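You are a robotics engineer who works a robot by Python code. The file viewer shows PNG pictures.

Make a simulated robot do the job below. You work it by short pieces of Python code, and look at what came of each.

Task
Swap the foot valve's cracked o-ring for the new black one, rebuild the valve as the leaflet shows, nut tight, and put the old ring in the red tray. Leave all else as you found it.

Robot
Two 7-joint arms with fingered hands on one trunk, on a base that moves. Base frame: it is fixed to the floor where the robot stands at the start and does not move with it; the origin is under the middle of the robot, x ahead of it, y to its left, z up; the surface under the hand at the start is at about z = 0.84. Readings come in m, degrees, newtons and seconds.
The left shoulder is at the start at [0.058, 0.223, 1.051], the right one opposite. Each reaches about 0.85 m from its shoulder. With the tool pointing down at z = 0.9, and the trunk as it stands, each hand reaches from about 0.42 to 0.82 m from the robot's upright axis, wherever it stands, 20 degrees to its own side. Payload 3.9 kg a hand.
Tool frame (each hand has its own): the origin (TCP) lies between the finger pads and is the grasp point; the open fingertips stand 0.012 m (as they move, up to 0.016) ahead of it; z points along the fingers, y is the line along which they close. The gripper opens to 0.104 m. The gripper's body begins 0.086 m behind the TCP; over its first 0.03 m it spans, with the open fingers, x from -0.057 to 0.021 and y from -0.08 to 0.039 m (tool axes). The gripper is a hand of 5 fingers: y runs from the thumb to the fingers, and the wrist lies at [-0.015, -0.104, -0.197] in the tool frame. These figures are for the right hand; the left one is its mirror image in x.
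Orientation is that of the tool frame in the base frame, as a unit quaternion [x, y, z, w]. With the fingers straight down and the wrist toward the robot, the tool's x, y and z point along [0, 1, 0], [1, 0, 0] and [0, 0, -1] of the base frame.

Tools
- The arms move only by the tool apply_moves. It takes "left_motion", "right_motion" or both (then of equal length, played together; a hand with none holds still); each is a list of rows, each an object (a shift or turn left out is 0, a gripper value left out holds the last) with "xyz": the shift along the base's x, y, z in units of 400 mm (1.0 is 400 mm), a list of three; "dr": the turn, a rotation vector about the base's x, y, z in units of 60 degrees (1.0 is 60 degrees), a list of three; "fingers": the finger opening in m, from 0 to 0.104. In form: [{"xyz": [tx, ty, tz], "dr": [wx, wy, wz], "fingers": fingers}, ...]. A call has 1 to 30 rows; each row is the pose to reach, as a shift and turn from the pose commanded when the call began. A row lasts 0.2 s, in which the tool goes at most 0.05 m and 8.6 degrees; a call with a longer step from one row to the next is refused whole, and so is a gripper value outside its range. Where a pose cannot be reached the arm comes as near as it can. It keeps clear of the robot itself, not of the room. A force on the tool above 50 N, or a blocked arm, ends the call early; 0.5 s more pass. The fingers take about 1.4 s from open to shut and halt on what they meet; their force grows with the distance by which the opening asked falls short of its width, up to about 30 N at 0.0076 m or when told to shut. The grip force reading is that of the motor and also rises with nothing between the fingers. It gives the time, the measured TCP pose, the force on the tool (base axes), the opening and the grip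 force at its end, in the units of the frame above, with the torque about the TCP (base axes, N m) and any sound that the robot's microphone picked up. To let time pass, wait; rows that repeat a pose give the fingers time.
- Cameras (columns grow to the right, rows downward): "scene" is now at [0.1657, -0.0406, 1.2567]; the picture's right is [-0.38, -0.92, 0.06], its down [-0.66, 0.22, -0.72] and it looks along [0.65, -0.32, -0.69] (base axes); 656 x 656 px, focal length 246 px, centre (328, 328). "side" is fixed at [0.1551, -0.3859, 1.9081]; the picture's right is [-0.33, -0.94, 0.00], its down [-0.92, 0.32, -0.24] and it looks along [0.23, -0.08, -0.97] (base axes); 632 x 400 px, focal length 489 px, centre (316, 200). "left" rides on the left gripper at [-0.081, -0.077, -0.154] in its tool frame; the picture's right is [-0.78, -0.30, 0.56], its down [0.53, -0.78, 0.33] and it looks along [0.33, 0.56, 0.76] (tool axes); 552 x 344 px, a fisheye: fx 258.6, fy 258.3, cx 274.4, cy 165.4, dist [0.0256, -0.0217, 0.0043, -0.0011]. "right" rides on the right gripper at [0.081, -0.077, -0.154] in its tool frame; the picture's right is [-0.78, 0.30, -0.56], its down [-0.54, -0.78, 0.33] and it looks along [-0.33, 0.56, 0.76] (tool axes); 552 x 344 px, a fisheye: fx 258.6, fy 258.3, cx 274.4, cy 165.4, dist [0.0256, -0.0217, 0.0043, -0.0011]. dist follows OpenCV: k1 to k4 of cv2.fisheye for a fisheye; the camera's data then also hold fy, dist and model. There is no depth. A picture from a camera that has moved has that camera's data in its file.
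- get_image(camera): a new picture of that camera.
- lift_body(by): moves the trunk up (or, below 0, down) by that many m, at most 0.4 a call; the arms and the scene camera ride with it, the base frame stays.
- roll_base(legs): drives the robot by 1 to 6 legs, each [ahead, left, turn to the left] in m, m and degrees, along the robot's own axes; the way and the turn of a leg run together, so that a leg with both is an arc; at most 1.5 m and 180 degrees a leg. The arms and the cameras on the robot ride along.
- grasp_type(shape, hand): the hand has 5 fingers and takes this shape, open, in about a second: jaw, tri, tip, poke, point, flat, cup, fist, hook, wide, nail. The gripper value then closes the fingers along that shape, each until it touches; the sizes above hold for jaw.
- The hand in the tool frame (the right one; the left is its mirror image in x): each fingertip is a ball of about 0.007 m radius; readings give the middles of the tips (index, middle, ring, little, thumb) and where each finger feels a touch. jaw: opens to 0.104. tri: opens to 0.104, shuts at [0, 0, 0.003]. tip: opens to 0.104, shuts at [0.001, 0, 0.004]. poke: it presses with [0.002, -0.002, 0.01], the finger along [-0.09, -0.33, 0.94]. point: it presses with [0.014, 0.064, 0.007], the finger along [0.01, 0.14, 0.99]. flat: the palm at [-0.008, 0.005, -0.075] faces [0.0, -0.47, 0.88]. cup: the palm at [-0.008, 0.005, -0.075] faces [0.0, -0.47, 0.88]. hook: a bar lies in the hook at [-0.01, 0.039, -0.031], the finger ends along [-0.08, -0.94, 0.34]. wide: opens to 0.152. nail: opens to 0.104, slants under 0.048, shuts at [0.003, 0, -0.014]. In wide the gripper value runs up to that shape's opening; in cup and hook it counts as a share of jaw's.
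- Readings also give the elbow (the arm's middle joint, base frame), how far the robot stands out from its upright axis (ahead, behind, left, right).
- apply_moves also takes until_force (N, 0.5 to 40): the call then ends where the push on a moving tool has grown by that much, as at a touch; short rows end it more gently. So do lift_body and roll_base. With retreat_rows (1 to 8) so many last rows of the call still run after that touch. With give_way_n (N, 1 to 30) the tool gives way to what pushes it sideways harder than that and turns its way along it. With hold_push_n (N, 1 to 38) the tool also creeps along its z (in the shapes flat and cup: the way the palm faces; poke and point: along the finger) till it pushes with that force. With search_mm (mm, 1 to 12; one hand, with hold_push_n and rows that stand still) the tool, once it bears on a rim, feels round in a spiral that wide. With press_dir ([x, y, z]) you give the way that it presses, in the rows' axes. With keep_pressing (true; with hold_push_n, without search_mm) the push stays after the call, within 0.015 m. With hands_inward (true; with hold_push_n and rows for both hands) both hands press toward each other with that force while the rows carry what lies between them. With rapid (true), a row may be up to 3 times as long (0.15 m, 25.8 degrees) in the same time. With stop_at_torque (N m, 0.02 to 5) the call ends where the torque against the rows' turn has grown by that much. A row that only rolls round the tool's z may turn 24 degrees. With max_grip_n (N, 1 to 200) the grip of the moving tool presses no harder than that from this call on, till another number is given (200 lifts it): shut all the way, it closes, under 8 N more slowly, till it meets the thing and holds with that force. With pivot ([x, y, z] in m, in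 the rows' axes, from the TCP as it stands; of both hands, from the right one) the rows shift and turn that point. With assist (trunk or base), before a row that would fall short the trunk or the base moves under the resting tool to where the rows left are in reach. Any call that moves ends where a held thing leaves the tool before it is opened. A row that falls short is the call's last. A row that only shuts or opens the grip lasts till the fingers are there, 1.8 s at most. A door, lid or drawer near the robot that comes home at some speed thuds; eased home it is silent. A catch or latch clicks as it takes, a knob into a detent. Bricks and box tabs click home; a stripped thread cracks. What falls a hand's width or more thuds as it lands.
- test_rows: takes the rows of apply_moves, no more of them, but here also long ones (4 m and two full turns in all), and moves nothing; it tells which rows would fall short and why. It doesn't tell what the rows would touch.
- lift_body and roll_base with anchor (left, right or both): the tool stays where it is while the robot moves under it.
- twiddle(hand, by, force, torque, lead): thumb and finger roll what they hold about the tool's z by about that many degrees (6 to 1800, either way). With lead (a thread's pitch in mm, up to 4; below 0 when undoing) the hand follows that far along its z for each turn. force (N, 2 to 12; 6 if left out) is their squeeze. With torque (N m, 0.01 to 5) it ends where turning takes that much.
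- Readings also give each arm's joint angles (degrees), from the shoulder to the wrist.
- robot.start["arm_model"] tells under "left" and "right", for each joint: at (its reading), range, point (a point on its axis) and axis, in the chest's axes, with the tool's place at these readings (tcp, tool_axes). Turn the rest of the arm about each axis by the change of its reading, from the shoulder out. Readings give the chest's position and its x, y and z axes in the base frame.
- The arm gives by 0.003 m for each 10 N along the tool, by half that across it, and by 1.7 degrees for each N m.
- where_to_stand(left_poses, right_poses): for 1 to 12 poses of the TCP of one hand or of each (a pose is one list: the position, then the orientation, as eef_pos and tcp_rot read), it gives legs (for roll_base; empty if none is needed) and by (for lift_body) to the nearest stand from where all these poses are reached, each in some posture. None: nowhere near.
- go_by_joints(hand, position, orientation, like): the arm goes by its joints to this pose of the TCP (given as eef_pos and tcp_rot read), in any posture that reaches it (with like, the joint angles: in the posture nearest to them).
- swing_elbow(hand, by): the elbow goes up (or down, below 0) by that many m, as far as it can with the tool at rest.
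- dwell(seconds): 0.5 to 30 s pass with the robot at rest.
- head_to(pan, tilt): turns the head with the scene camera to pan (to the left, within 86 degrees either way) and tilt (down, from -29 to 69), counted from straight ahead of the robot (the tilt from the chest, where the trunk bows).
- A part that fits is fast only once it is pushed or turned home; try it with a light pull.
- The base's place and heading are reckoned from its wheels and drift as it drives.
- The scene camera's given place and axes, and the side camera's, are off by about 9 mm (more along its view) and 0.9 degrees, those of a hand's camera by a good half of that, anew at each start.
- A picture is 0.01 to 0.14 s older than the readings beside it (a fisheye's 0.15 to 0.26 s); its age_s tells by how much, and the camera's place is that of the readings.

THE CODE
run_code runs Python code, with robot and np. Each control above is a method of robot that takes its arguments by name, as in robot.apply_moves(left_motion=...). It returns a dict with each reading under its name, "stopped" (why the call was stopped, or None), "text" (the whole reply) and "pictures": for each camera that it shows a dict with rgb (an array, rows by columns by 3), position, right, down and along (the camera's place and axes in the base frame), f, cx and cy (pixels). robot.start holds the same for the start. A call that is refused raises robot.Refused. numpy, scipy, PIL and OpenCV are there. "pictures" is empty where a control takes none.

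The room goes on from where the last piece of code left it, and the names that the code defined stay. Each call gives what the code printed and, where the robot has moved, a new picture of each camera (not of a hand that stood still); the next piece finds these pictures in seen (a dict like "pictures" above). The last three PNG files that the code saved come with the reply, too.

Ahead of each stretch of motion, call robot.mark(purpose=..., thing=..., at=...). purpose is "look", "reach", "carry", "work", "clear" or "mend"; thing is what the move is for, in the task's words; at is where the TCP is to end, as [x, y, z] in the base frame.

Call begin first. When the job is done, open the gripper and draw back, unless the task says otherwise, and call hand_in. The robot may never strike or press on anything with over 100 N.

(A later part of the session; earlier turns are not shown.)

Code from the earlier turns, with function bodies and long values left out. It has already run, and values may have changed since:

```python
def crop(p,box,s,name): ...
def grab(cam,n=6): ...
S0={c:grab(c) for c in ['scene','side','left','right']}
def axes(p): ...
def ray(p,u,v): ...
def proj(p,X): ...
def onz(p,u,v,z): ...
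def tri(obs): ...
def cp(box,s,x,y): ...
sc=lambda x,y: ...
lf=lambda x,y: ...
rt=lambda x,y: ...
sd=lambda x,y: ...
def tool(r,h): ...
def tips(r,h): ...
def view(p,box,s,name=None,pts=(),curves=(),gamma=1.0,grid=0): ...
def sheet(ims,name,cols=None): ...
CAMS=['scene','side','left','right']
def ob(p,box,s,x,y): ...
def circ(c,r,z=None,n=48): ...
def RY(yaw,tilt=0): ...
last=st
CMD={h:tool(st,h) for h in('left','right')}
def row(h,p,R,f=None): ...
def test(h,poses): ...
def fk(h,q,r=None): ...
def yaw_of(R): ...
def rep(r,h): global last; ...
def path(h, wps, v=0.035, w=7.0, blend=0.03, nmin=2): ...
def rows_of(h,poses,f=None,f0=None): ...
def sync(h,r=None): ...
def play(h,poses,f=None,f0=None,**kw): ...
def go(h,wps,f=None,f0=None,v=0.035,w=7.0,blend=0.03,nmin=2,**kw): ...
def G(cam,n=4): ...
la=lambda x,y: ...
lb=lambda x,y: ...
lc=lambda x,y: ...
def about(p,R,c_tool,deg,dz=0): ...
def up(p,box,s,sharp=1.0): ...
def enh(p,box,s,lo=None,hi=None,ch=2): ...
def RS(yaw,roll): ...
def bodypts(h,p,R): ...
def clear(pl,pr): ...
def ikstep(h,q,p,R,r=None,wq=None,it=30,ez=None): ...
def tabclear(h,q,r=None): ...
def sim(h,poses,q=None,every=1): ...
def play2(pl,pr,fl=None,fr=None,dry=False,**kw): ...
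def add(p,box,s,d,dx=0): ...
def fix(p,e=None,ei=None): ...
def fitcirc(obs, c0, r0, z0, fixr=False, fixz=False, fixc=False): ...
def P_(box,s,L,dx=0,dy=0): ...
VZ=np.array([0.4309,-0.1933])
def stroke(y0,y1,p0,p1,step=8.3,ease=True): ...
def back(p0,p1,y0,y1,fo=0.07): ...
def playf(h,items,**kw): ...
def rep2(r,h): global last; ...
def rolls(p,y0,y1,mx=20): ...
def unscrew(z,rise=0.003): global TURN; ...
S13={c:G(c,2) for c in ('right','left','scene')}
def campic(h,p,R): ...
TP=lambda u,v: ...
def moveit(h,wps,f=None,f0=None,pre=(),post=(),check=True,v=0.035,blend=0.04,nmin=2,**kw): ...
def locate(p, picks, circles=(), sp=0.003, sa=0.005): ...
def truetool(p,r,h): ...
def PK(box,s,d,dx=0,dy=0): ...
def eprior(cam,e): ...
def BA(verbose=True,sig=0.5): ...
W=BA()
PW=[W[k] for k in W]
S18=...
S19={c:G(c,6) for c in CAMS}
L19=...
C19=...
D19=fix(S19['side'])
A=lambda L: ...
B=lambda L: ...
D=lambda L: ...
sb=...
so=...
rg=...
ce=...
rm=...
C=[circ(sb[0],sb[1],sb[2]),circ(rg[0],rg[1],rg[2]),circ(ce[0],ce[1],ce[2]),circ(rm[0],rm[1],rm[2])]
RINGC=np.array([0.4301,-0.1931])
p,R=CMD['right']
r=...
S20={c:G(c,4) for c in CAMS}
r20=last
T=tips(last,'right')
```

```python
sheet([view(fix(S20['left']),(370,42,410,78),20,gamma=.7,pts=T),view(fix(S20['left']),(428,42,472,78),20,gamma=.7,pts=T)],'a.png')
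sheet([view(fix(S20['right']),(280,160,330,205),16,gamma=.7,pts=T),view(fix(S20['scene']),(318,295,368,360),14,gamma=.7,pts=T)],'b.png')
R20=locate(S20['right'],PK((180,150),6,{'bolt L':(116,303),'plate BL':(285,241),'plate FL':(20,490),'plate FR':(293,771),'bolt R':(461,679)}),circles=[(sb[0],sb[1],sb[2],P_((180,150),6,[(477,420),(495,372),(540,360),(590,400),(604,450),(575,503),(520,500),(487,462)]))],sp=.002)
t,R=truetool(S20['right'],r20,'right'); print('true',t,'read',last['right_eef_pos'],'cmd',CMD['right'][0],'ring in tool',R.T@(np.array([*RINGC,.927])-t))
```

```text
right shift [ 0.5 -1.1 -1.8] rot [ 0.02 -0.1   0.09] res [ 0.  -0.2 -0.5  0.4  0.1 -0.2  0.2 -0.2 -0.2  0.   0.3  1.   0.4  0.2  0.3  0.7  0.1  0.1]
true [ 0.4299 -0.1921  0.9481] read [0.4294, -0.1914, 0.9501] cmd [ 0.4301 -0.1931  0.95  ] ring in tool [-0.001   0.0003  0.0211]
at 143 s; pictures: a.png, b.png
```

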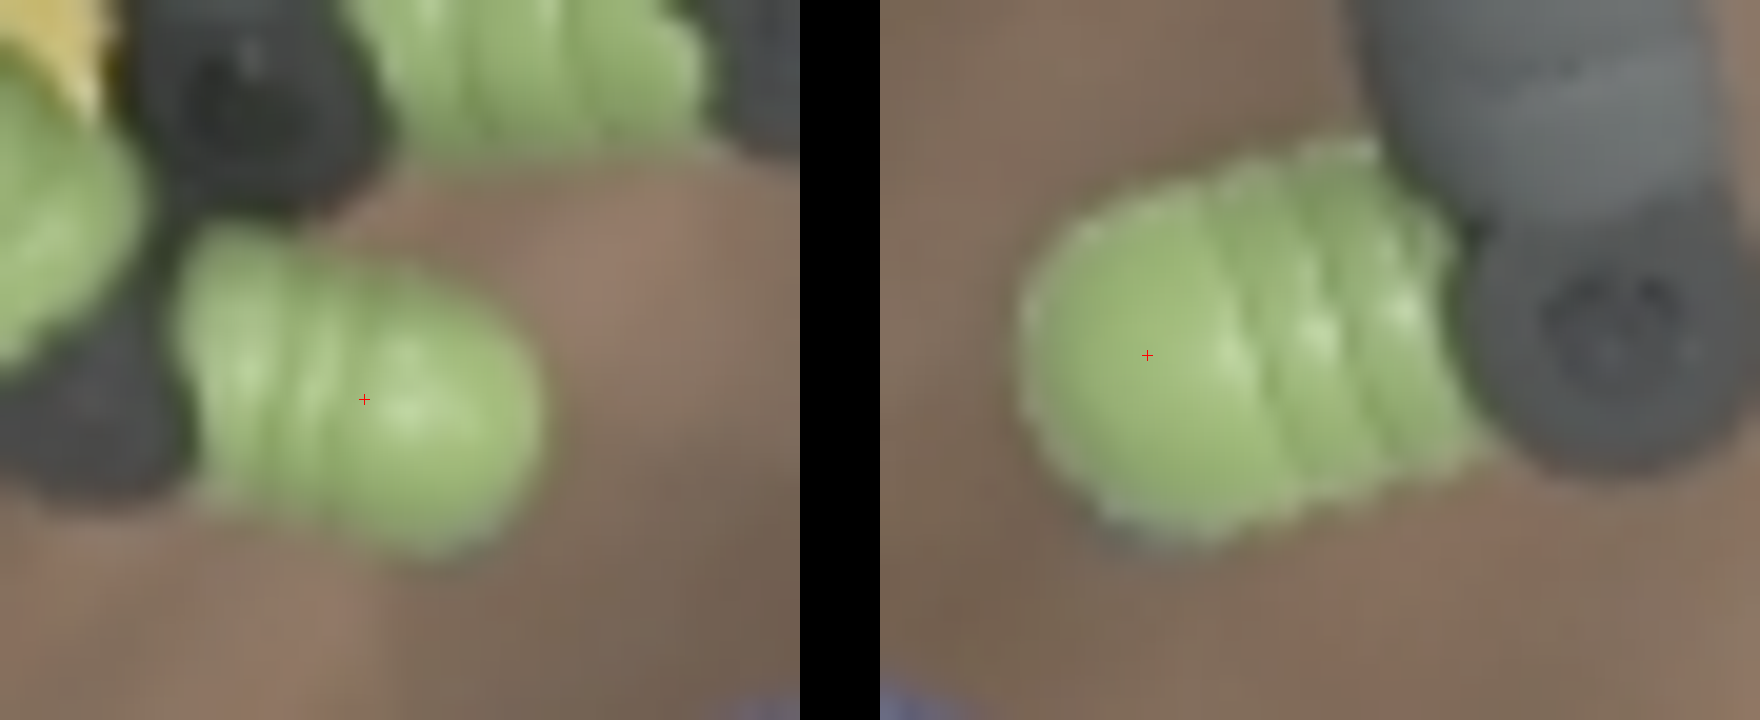

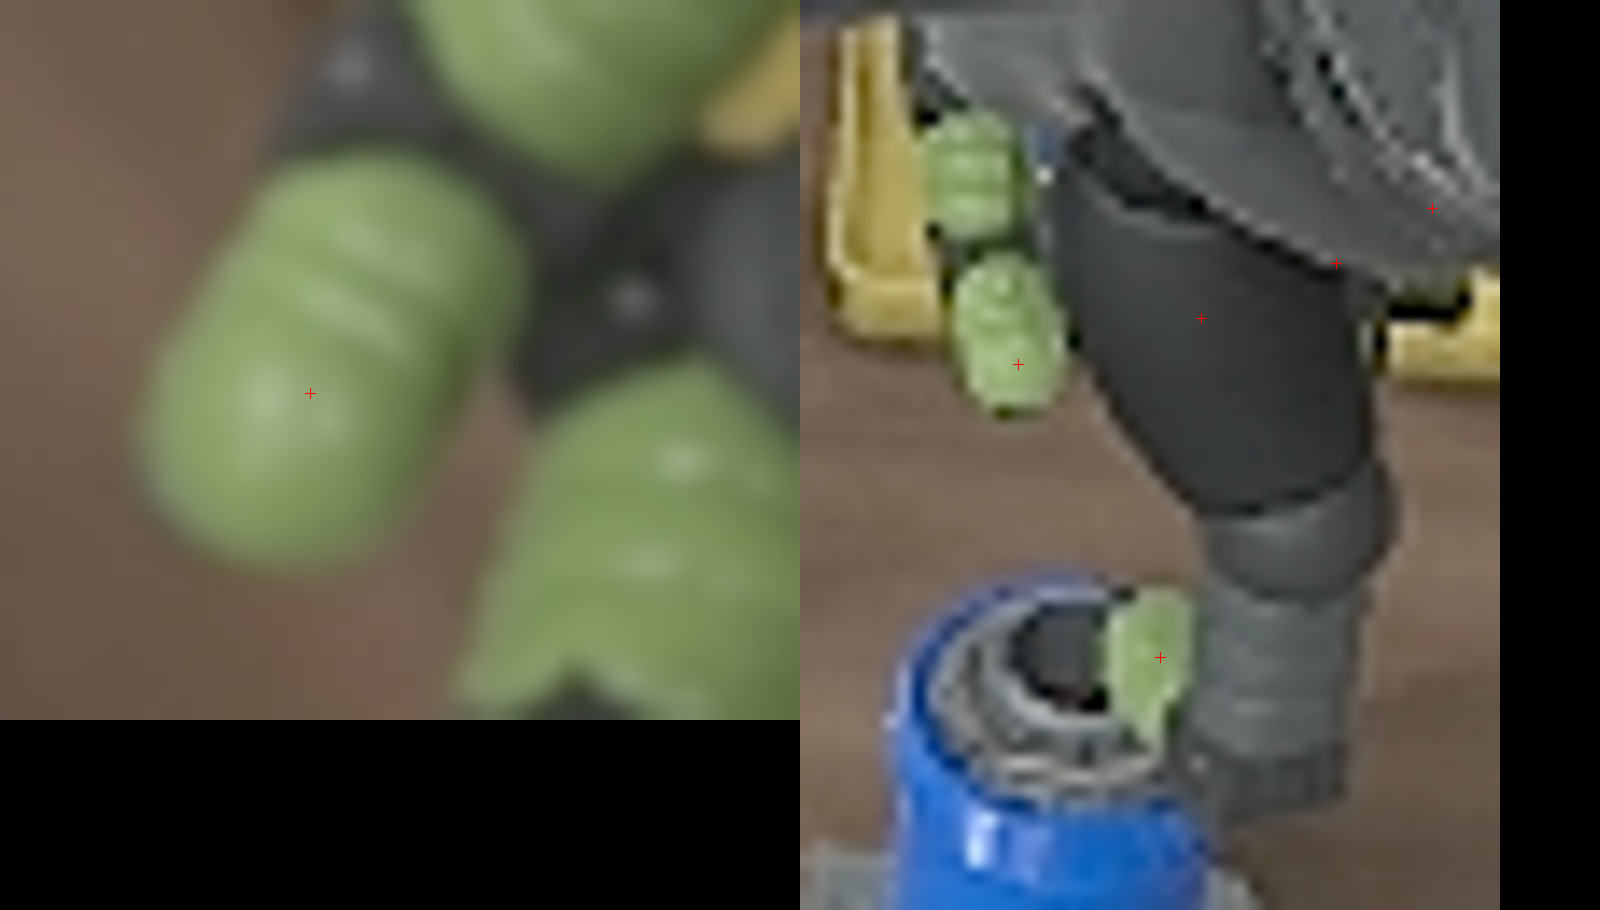

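```python
p,R=CMD['right']; q=np.array([p[0]+.0005,p[1]-.0018,0.9235])
r=moveit('right',[(q+[0,0,.012],R),(q,R)],f=0.038,v=0.009,blend=0.005,post=[(q,R,0.038)]*2,check=False)
print(r['right_fingertips'])
S21={c:G(c,4) for c in CAMS}; r21=last; T=tips(last,'right')
sheet([view(fix(S21['right']),(210,150,330,270),7,gamma=.7,curves=C[:2],pts=list(T)+PW),view(fix(S21['left']),(375,50,470,130),10,curves=C[:2],gamma=.75,pts=list(T)+PW)],'a.png')
```

```text
t 144.5 p [ 0.4314 -0.1939  0.9239] yaw -5.1 F [-1.0, -0.5, 0.2] mean [-0.03, -0.01, 0.32] T [0.0, 0.02, -0.03] w 0.0371 g 0.0 q [-36.6, 127.5, 55.3, 135.6, -108.8, 69.9, -90.3] stop None
   touch None []
[[0.0016, 0.0253, -0.0134], [-0.0097, -0.0035, -0.0467], [-0.0249, -0.0063, -0.0548], [-0.0366, -0.0071, -0.0606], [0.0022, -0.0266, -0.0155]]
at 144 s; pictures: scene, right, side, a.png
```

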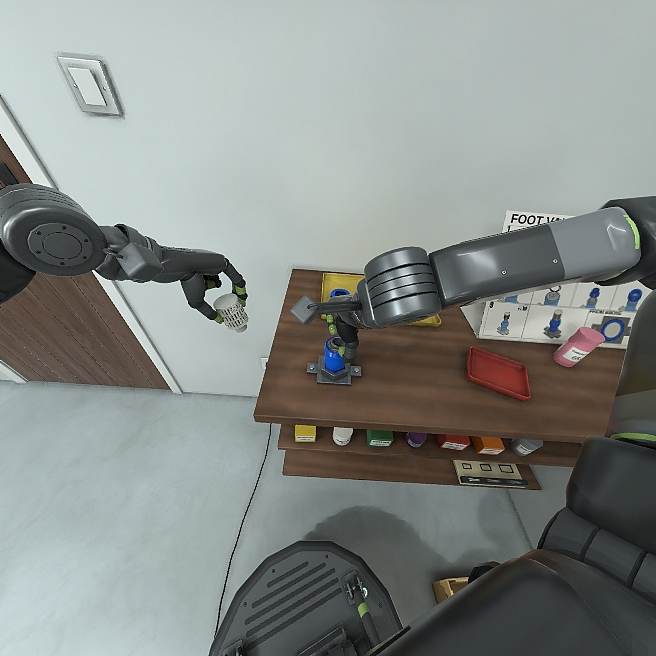

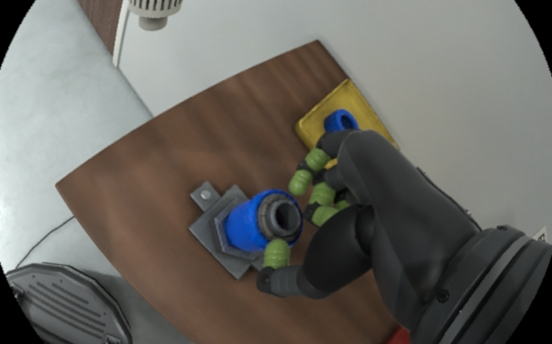

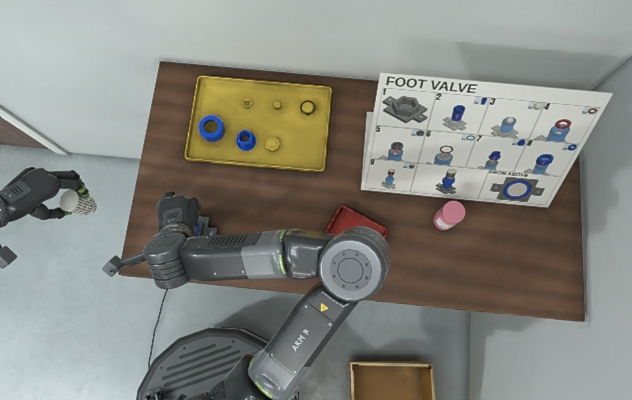

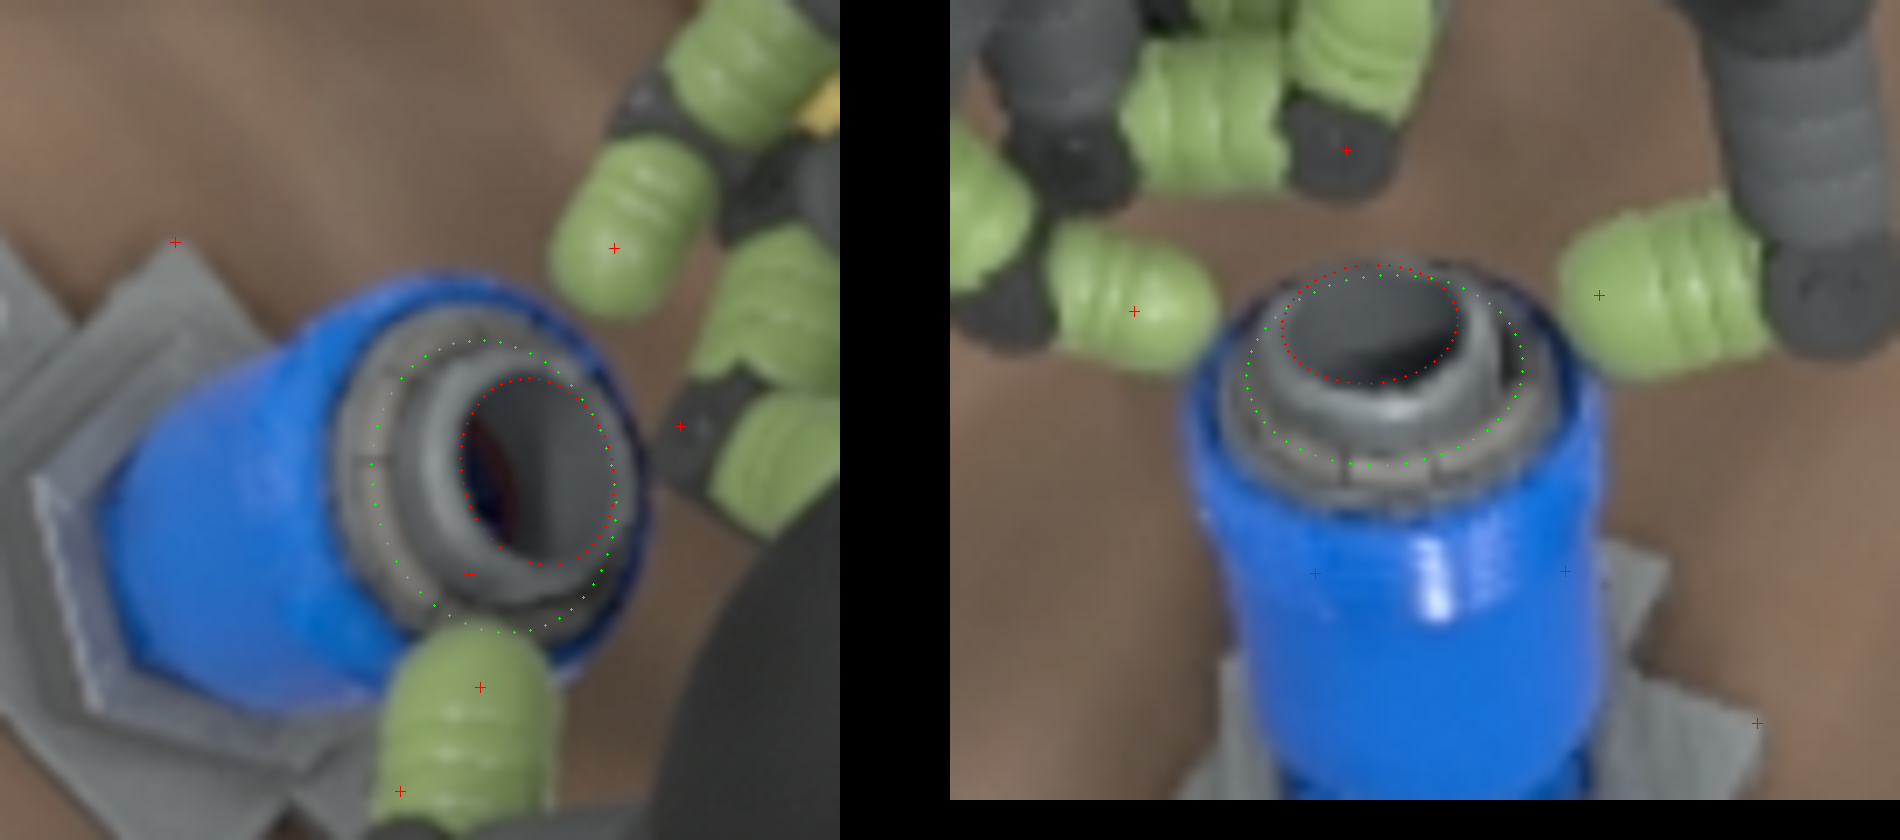

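```python
p,R=CMD['right']; q=p+[0.0007,0,-0.001]
r=playf('right',[(q,R,None)]*6,hold_push_n=3); print(r['right_fingertips']); print([l for l in r['text'].split('\n') if 'right' in l and not l.startswith('right_')])
S22={c:G(c,4) for c in CAMS}; r22=last; T=tips(last,'right')
sheet([view(fix(S22['right']),(210,150,330,270),7,gamma=.7,curves=C[:2],pts=list(T)+PW),view(fix(S22['left']),(375,50,470,130),10,curves=C[:2],gamma=.75,pts=list(T)+PW)],'a.png')
```

```text
t 145.8 p [ 0.4304 -0.1954  0.9167] yaw -5.1 F [0.1, 0.4, 1.7] mean [0.09, 0.12, 0.5] T [0.02, -0.05, 0.0] w 0.0372 g 0.0 q [-37.4, 127.6, 54.7, 135.8, -110.3, 69.5, -89.5] stop None
   touch [[0.0055, 0.0215, -0.0076], None, None, None, None] []
[[0.0016, 0.0253, -0.0134], [-0.0097, -0.0035, -0.0467], [-0.0249, -0.0063, -0.0548], [-0.0366, -0.0071, -0.0606], [0.0022, -0.0266, -0.0155]]
["right joints allow a turn about the tool's z of: [70.0, -50.0]"]
at 146 s; pictures: scene, right, side, a.png
```

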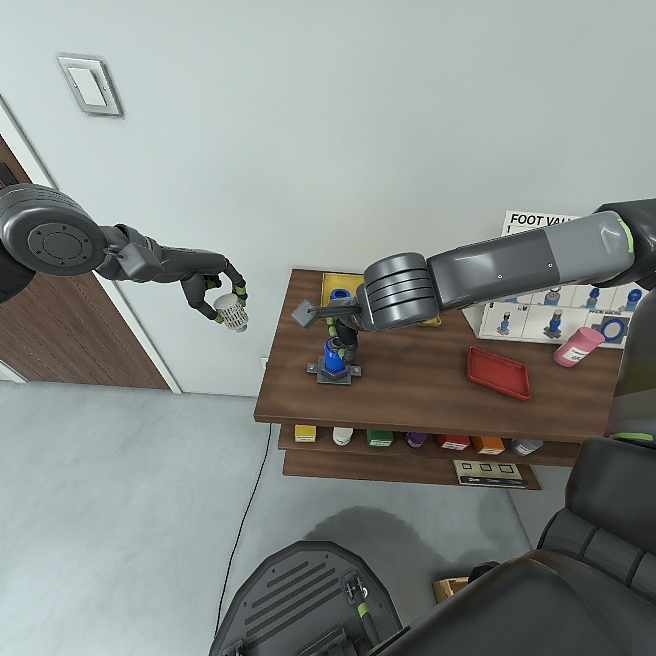

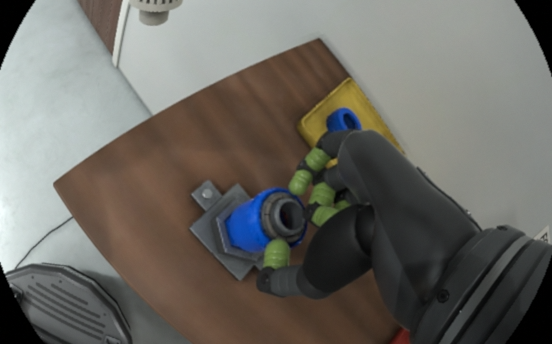

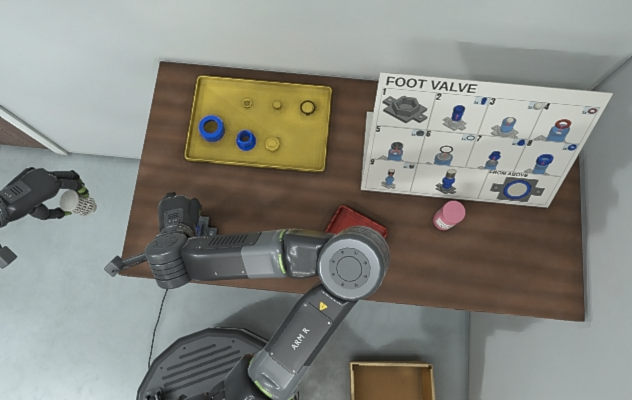

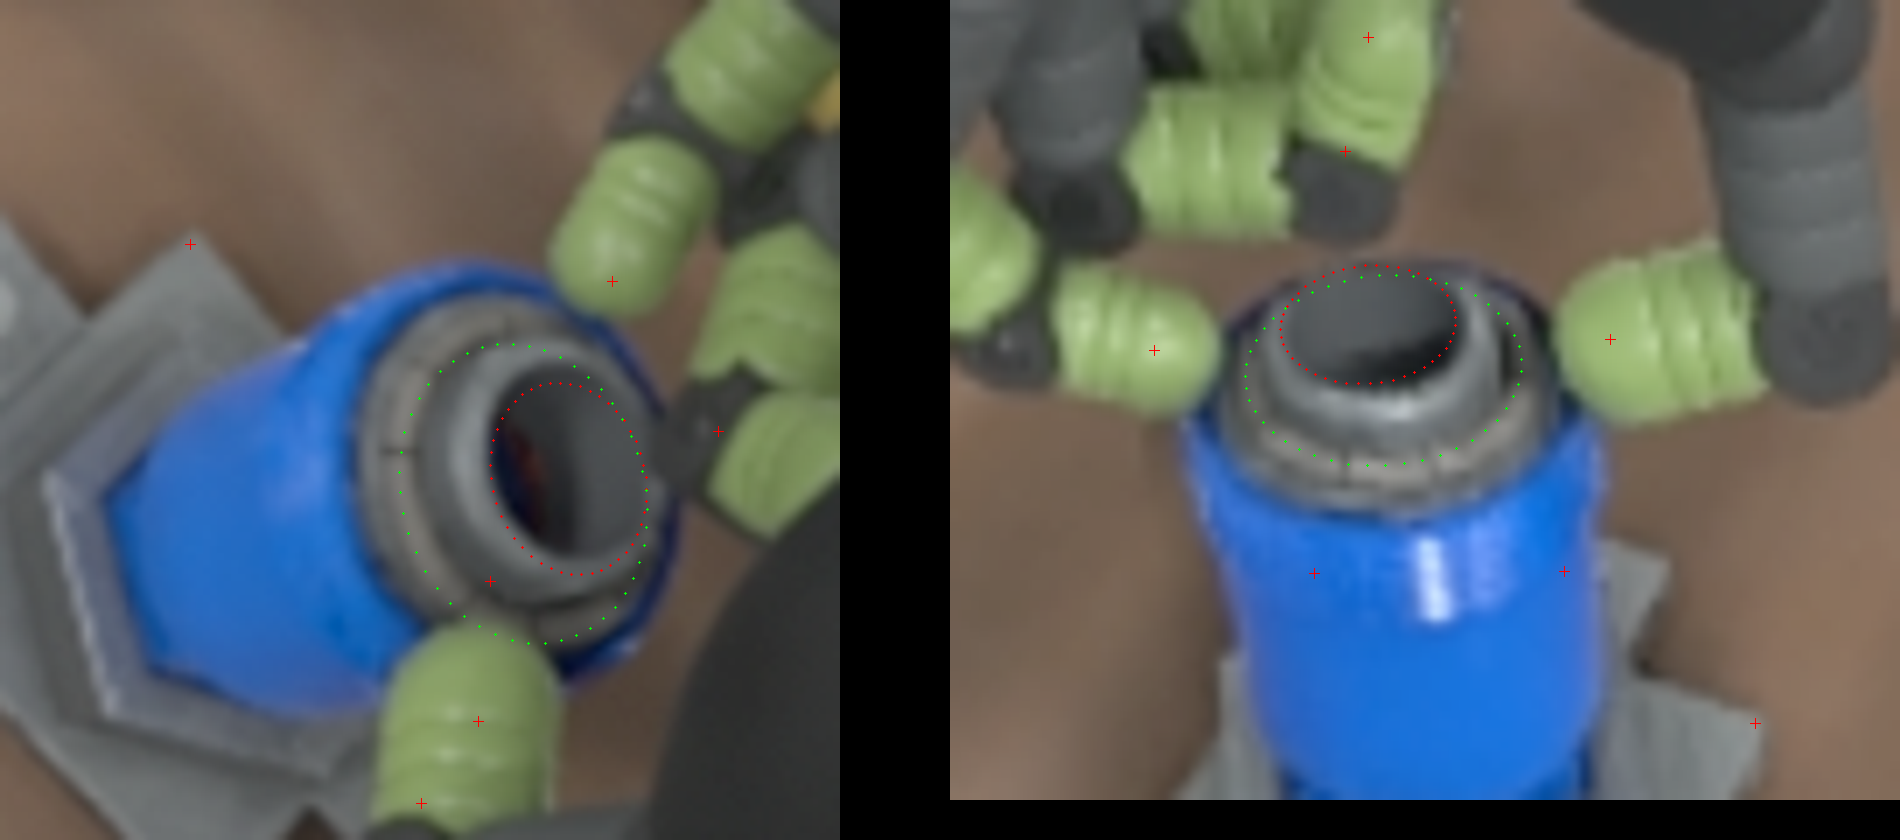

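```python
p,R=CMD['right']
r=playf('right',[(p,R,None)]*3+[(p,R,0.0)]*3,hold_push_n=3,max_grip_n=5); print(r['right_fingertips'])
S23={c:G(c,4) for c in CAMS}; r23=last; T=tips(last,'right')
sheet([view(fix(S23['right']),(210,150,330,270),7,gamma=.7),view(fix(S23['left']),(375,50,470,130),10,gamma=.75)],'a.png')
```

```text
t 147.6 p [ 0.4301 -0.1952  0.9163] yaw -5.1 F [0.6, 0.2, 3.5] mean [0.55, -0.13, 2.88] T [0.05, -0.02, 0.02] w 0.0305 g 5.1 q [-37.4, 127.6, 54.6, 135.8, -110.3, 69.5, -89.4] stop None
   touch [[0.0018, 0.0179, -0.0091], None, None, None, [0.0007, -0.0178, -0.0092]] []
[[0.0019, 0.022, -0.0143], [-0.0092, -0.0034, -0.0517], [-0.0258, -0.0072, -0.0609], [-0.0359, -0.0085, -0.0662], [0.0023, -0.0232, -0.0151]]
at 148 s; pictures: scene, right, side, a.png
```

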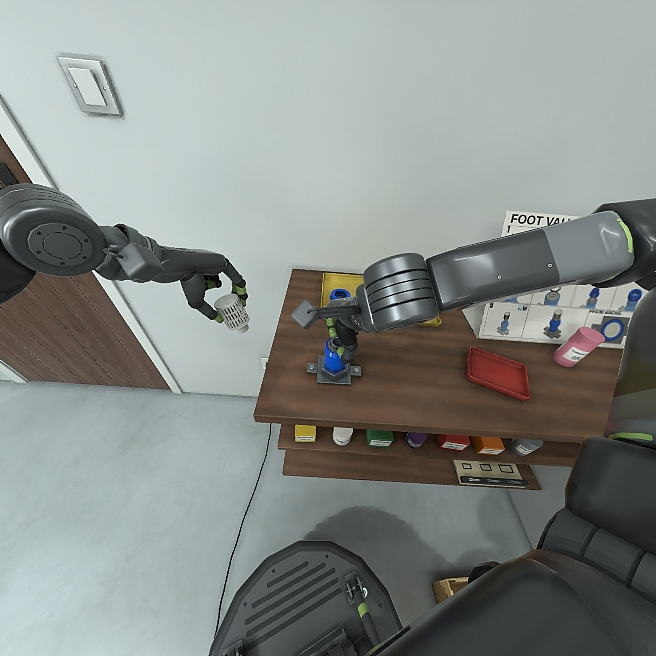

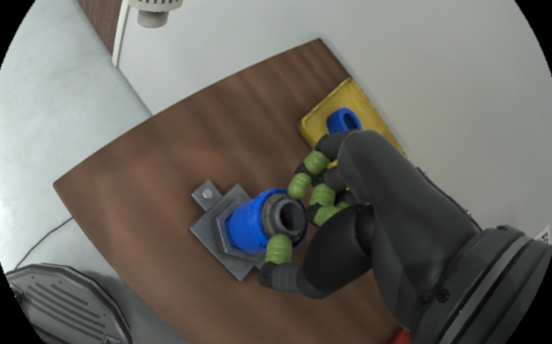

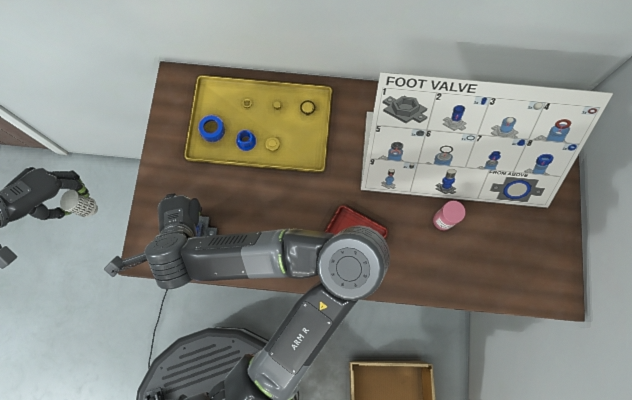

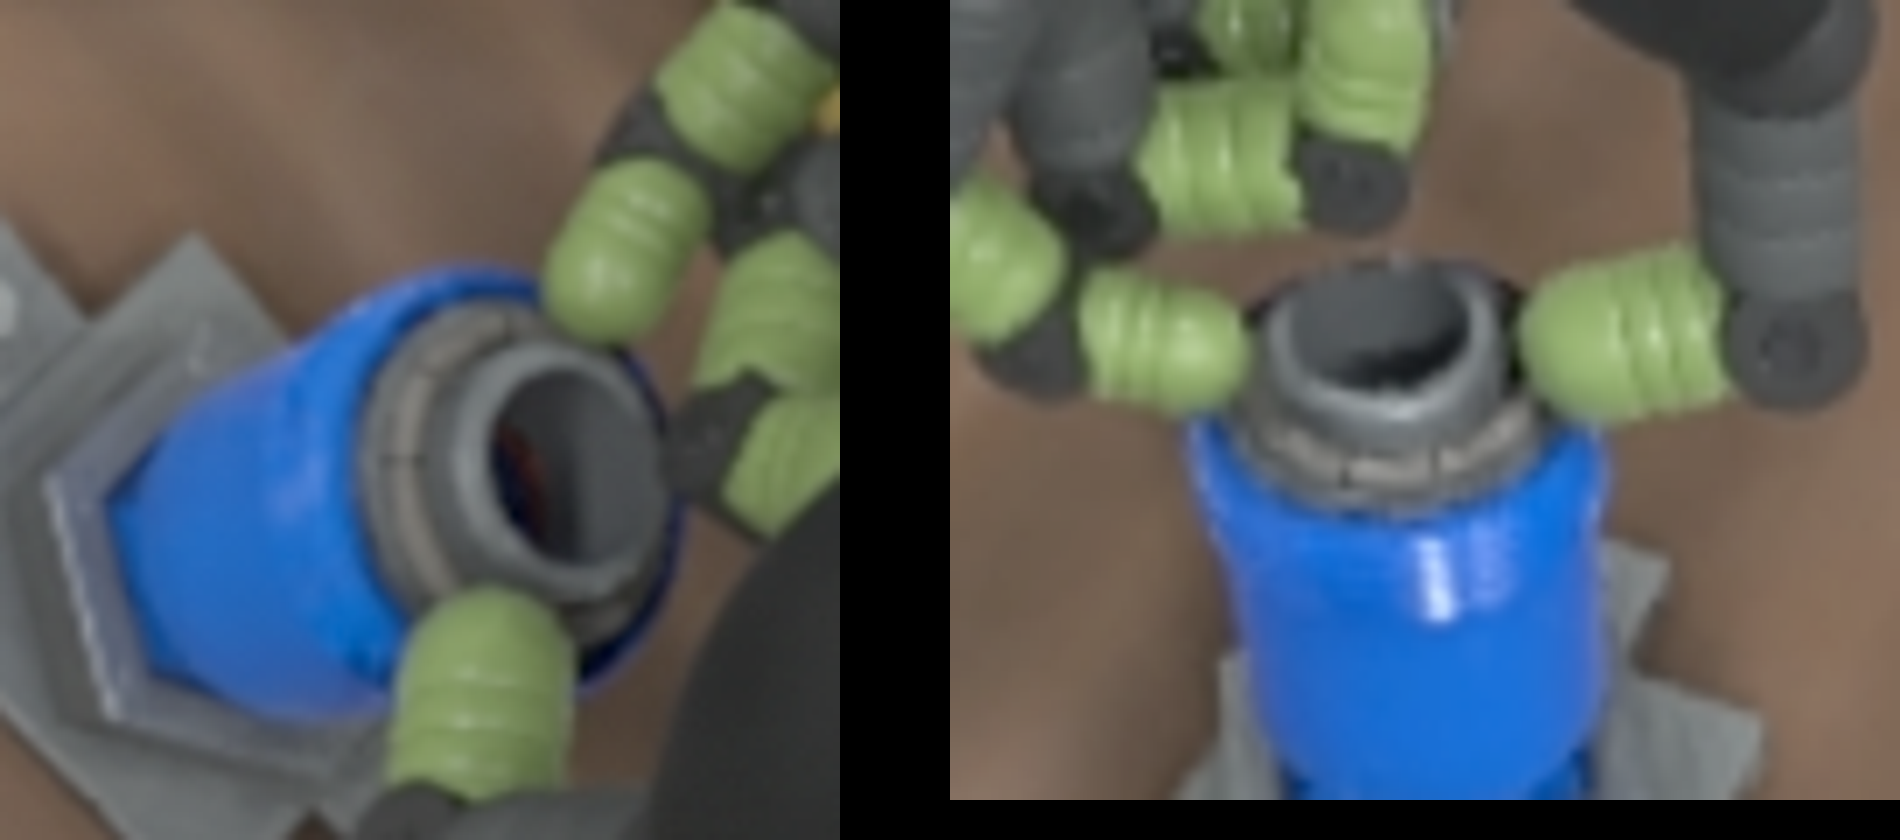

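```python
RING_GRIP=CMD['right']
REDC=np.mean([W['red '+k] for k in('BL','FL','FR','BR')],0); print(REDC)
robot.mark(purpose='carry',thing='cracked o-ring',at=[REDC[0],REDC[1],0.842])
p,R=CMD['right']
r=playf('right',[(p+[0,0,z],R,None) for z in(.002,.006,.011,.017,.024,.028,.029)]); print(r['right_fingertips'])
S24={c:G(c,4) for c in CAMS}; r24=last
sheet([view(fix(S24['right']),(210,150,330,270),7,gamma=.7),view(fix(S24['left']),(375,40,470,120),10,gamma=.75)],'a.png')
```

```text
[ 0.3008 -0.5273  0.8565]
t 149.3 p [ 0.431  -0.1942  0.9431] yaw -5.1 F [-0.8, 0.1, -0.6] mean None T [0.01, 0.01, 0.01] w 0.0299 g 5.6 q [-33.4, 127.7, 56.2, 134.3, -104.2, 70.5, -93.0] stop None
   touch [[0.0005, 0.0161, -0.0091], None, None, None, [0.0007, -0.0173, -0.009]] []
[[0.0019, 0.022, -0.0143], [-0.0093, -0.0032, -0.0568], [-0.025, -0.0072, -0.0643], [-0.0369, -0.0063, -0.0688], [0.0023, -0.0232, -0.0151]]
at 149 s; pictures: scene, right, side, a.png
```

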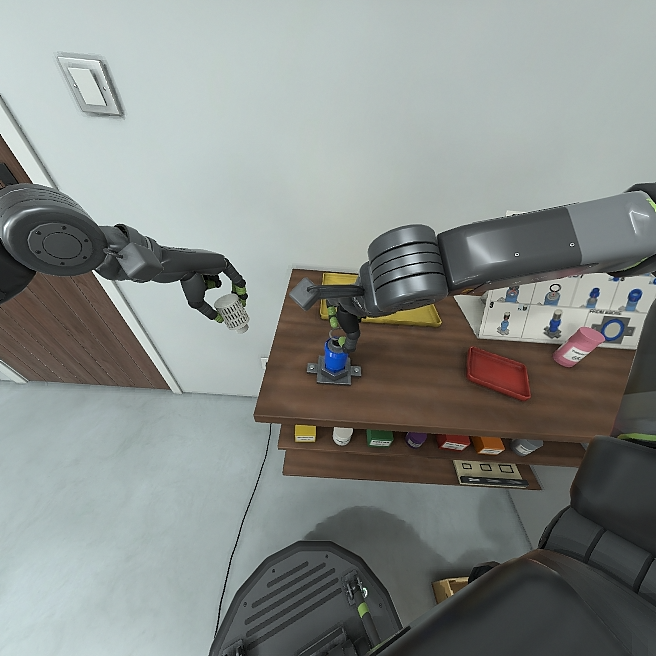

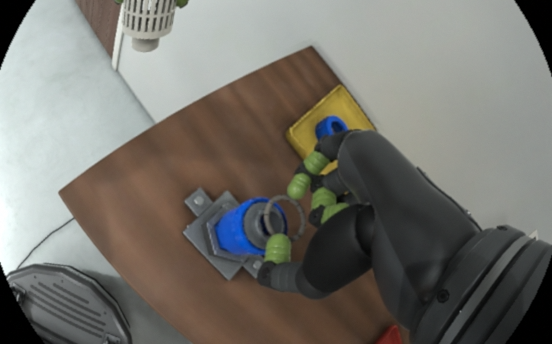

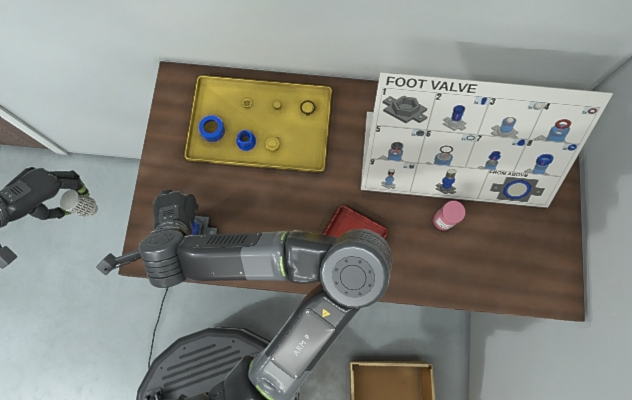

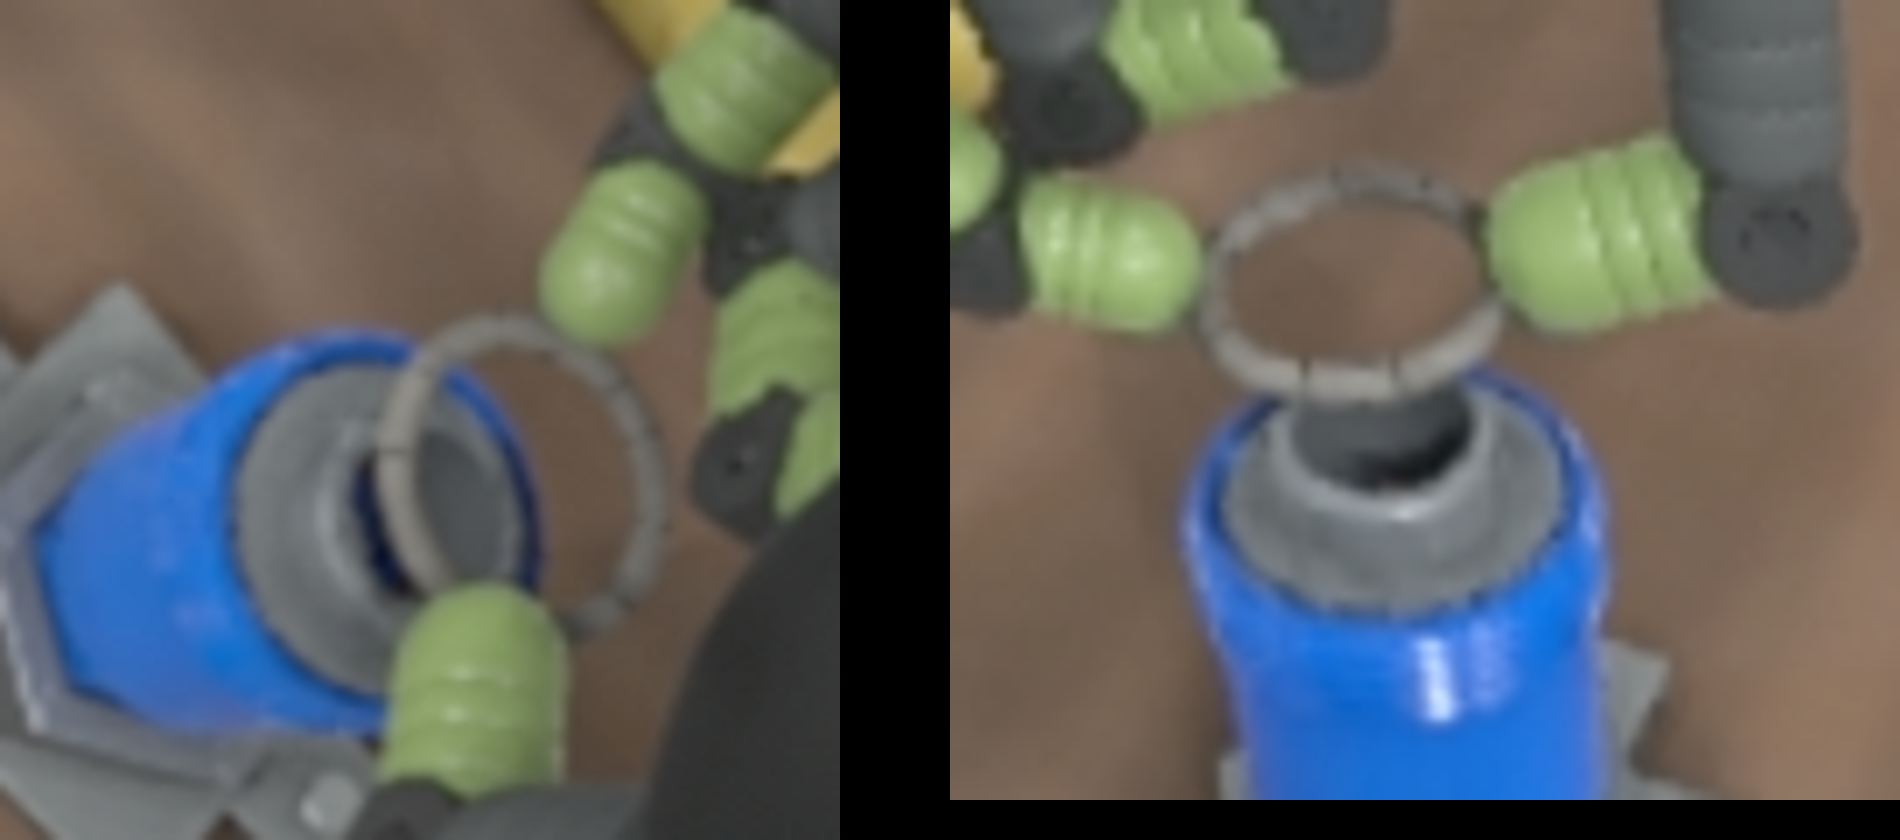

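```python
NEWR=W['ring'][:2]
for yr in(-81,0):
    ps=path('right',[([0.41,-0.25,0.96],RY(-5+(yr+5)*.15)),([*REDC[:2],0.92],RY(yr)),([*REDC[:2],0.845],RY(yr))],blend=0.05)
    print('yaw',yr); q,m=sim('right',ps,every=4); print(test('right',ps).split('\n')[0])
    keep=CMD['right']; CMD['right']=ps[-1]
    ps2=path('right',[([*REDC[:2],0.92],RY(yr)),([*NEWR,0.92],RY(-60)),([*NEWR,0.85],RY(-60))],blend=0.05); CMD['right']=keep
    sim('right',ps2,q,every=5); print(test('right',ps[1::2]+[ps[-1]]+ps2[1::2]+[ps2[-1]]).split('\n')[0])
print('leaflet',[tri([(fix(S0['side']),*a),(fix(S13['scene']),*b)]) for a,b in[((381,73),(511.5,205))]])
print('bottle',onz(fix(S0['side']),455,212,0.925))
```

```text
yaw -81
0 [ -31.  124.   55.  135. -104.   73.  -93.] elbow [ 0.194 -0.482  1.201] err 0.0000 tab 0.307
4 [ -24.  112.   51.  139. -104.   86.  -89.] elbow [ 0.142 -0.52   1.164] err 0.0000 tab 0.298
8 [ -18.   92.   46.  140. -111.  106.  -86.] elbow [ 0.08  -0.548  1.074] err 0.0000 tab 0.242
12 [ -38.   78.   67.  133. -122.  115.  -88.] elbow [ 0.023 -0.545  1.016] err 0.0100 tab 0.210
16 [ -46.   72.   63.  132. -131.  109.  -83.] elbow [-0.006 -0.539  1.003] err 0.0000 tab 0.196
17 [ -48.   72.   60.  131. -133.  106.  -81.] elbow [-0.009 -0.539  1.002] err 0.0000 tab 0.188
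every row is in reach
0 [ -46.   72.   63.  132. -131.  109.  -83.] elbow [-0.006 -0.539  1.003] err 0.0000 tab 0.196
5 [ -43.   85.   66.  121. -123.  110.  -86.] elbow [ 0.055 -0.55   1.046] err 0.0000 tab 0.222
10 [ -51.  111.   62.   91. -117.   87.  -93.] elbow [ 0.177 -0.521  1.116] err 0.0000 tab 0.264
15 [ -62.  126.   62.   66. -111.   72. -103.] elbow [ 0.256 -0.475  1.115] err 0.0000 tab 0.244
17 [ -66.  126.   61.   66. -112.   68. -100.] elbow [ 0.26  -0.475  1.101] err 0.0000 tab 0.207
every row is in reach
yaw 0
0 [ -31.  123.   55.  135. -104.   71.  -97.] elbow [ 0.189 -0.488  1.195] err 0.0000 tab 0.307
4 [ -23.  100.   52.  138. -102.   78. -118.] elbow [ 0.105 -0.541  1.111] err 0.0000 tab 0.272
8 [ -18.   69.   59.  134. -102.   92. -153.] elbow [ 0.018 -0.534  0.962] err 0.0000 tab 0.174
12 [ -37.   58.   77.  122.  -97.   86. -172.] elbow [-0.053 -0.511  0.947] err 0.0366 tab 0.200
16 [ -66.   56.   80.  120.  -93.   59. -172.] elbow [-0.102 -0.506  1.012] err 0.0630 tab 0.198
right hand would fall short: row 12, 13, 14, 15, 16, 17 (row 12: joint 7 at its end (1 is at the shoulder); short by 0.005 m and 0.0 degrees; another posture of the arm reaches the last pose; with assist the robot looks for a place from which the rows are in reach)
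0 [ -66.   57.   84.  120.  -92.   62. -172.] elbow [-0.1   -0.507  1.013] err 0.0605 tab 0.212
5 [ -66.   70.   91.  116.  -99.   71. -162.] elbow [-0.034 -0.536  1.034] err 0.0001 tab 0.237
10 [ -66.  102.   83.   94. -118.   78. -120.] elbow [ 0.144 -0.537  1.078] err 0.0001 tab 0.238
15 [ -66.  125.   69.   66. -115.   74. -104.] elbow [ 0.255 -0.479  1.102] err 0.0001 tab 0.244
17 [ -66.  126.   62.   66. -112.   68. -100.] elbow [ 0.26  -0.475  1.101] err 0.0001 tab 0.207
right hand would fall short: row 6, 7, 8, 9, 10, 11 (row 6: joint 7 at its end (1 is at the shoulder); short by 0.005 m and 0.0 degrees; another posture of the arm reaches the last pose; with assist the robot looks for a place from which the rows are in reach)
leaflet [(array([ 0.532 , -0.6449,  1.1027]), [0.0009, 0.0009])]
bottle [ 0.2692 -0.7326  0.925 ]
at 149 s; pictures: scene, side
```

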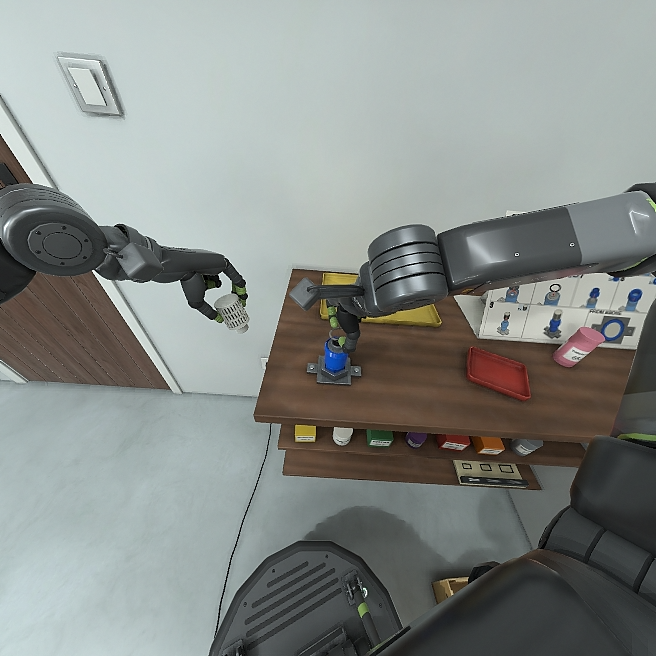

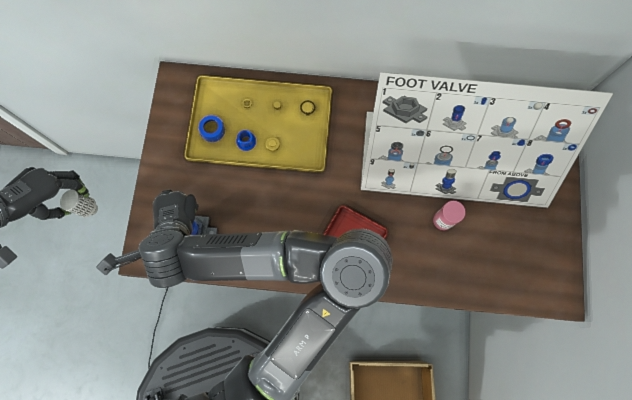

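```python
RR=RY(-80); tp=REDC[:2]+0.004*RR[:2,1]-0.002*RR[:2,0]
r=moveit('right',[([0.405,-0.26,0.955],RY(-15)),([tp[0]+.02,tp[1]+.04,0.89],RY(-70)),([*tp,0.875],RR),([*tp,0.853],RR)],blend=0.03,post=[(np.array([*tp,0.853]),RR,None)])
S25={c:G(c,2) for c in CAMS}; r25=last; T=tips(last,'right')
p,R=CMD['right']
fp=[p+R@np.array(v) for v in([.002,-.056,-.007],[.002,.048,-.007])]
sheet([view(fix(S25['right']),(170,110,390,320),4.5,gamma=.7,pts=list(T)+PW),view(fix(S25['scene']),(455,310,550,410),8,gamma=.75,pts=list(T)+PW+fp)],'a.png')
```

```text
rows 17 table 0.168 other 0.110 [ -29.   67.   49.  131. -138.  113.  -91.] every row is in reach
t 153.5 p [ 0.3011 -0.531   0.8506] yaw -80.1 F [-0.5, 0.2, -0.2] mean None T [-0.03, 0.0, 0.0] w 0.03 g 4.3 q [-40.2, 70.5, 56.9, 131.4, -133.3, 109.2, -85.6] stop None
   touch [[0.0003, 0.0175, -0.0089], None, None, None, [0.0009, -0.0178, -0.0088]] []
at 154 s; pictures: scene, right, side, a.png
```

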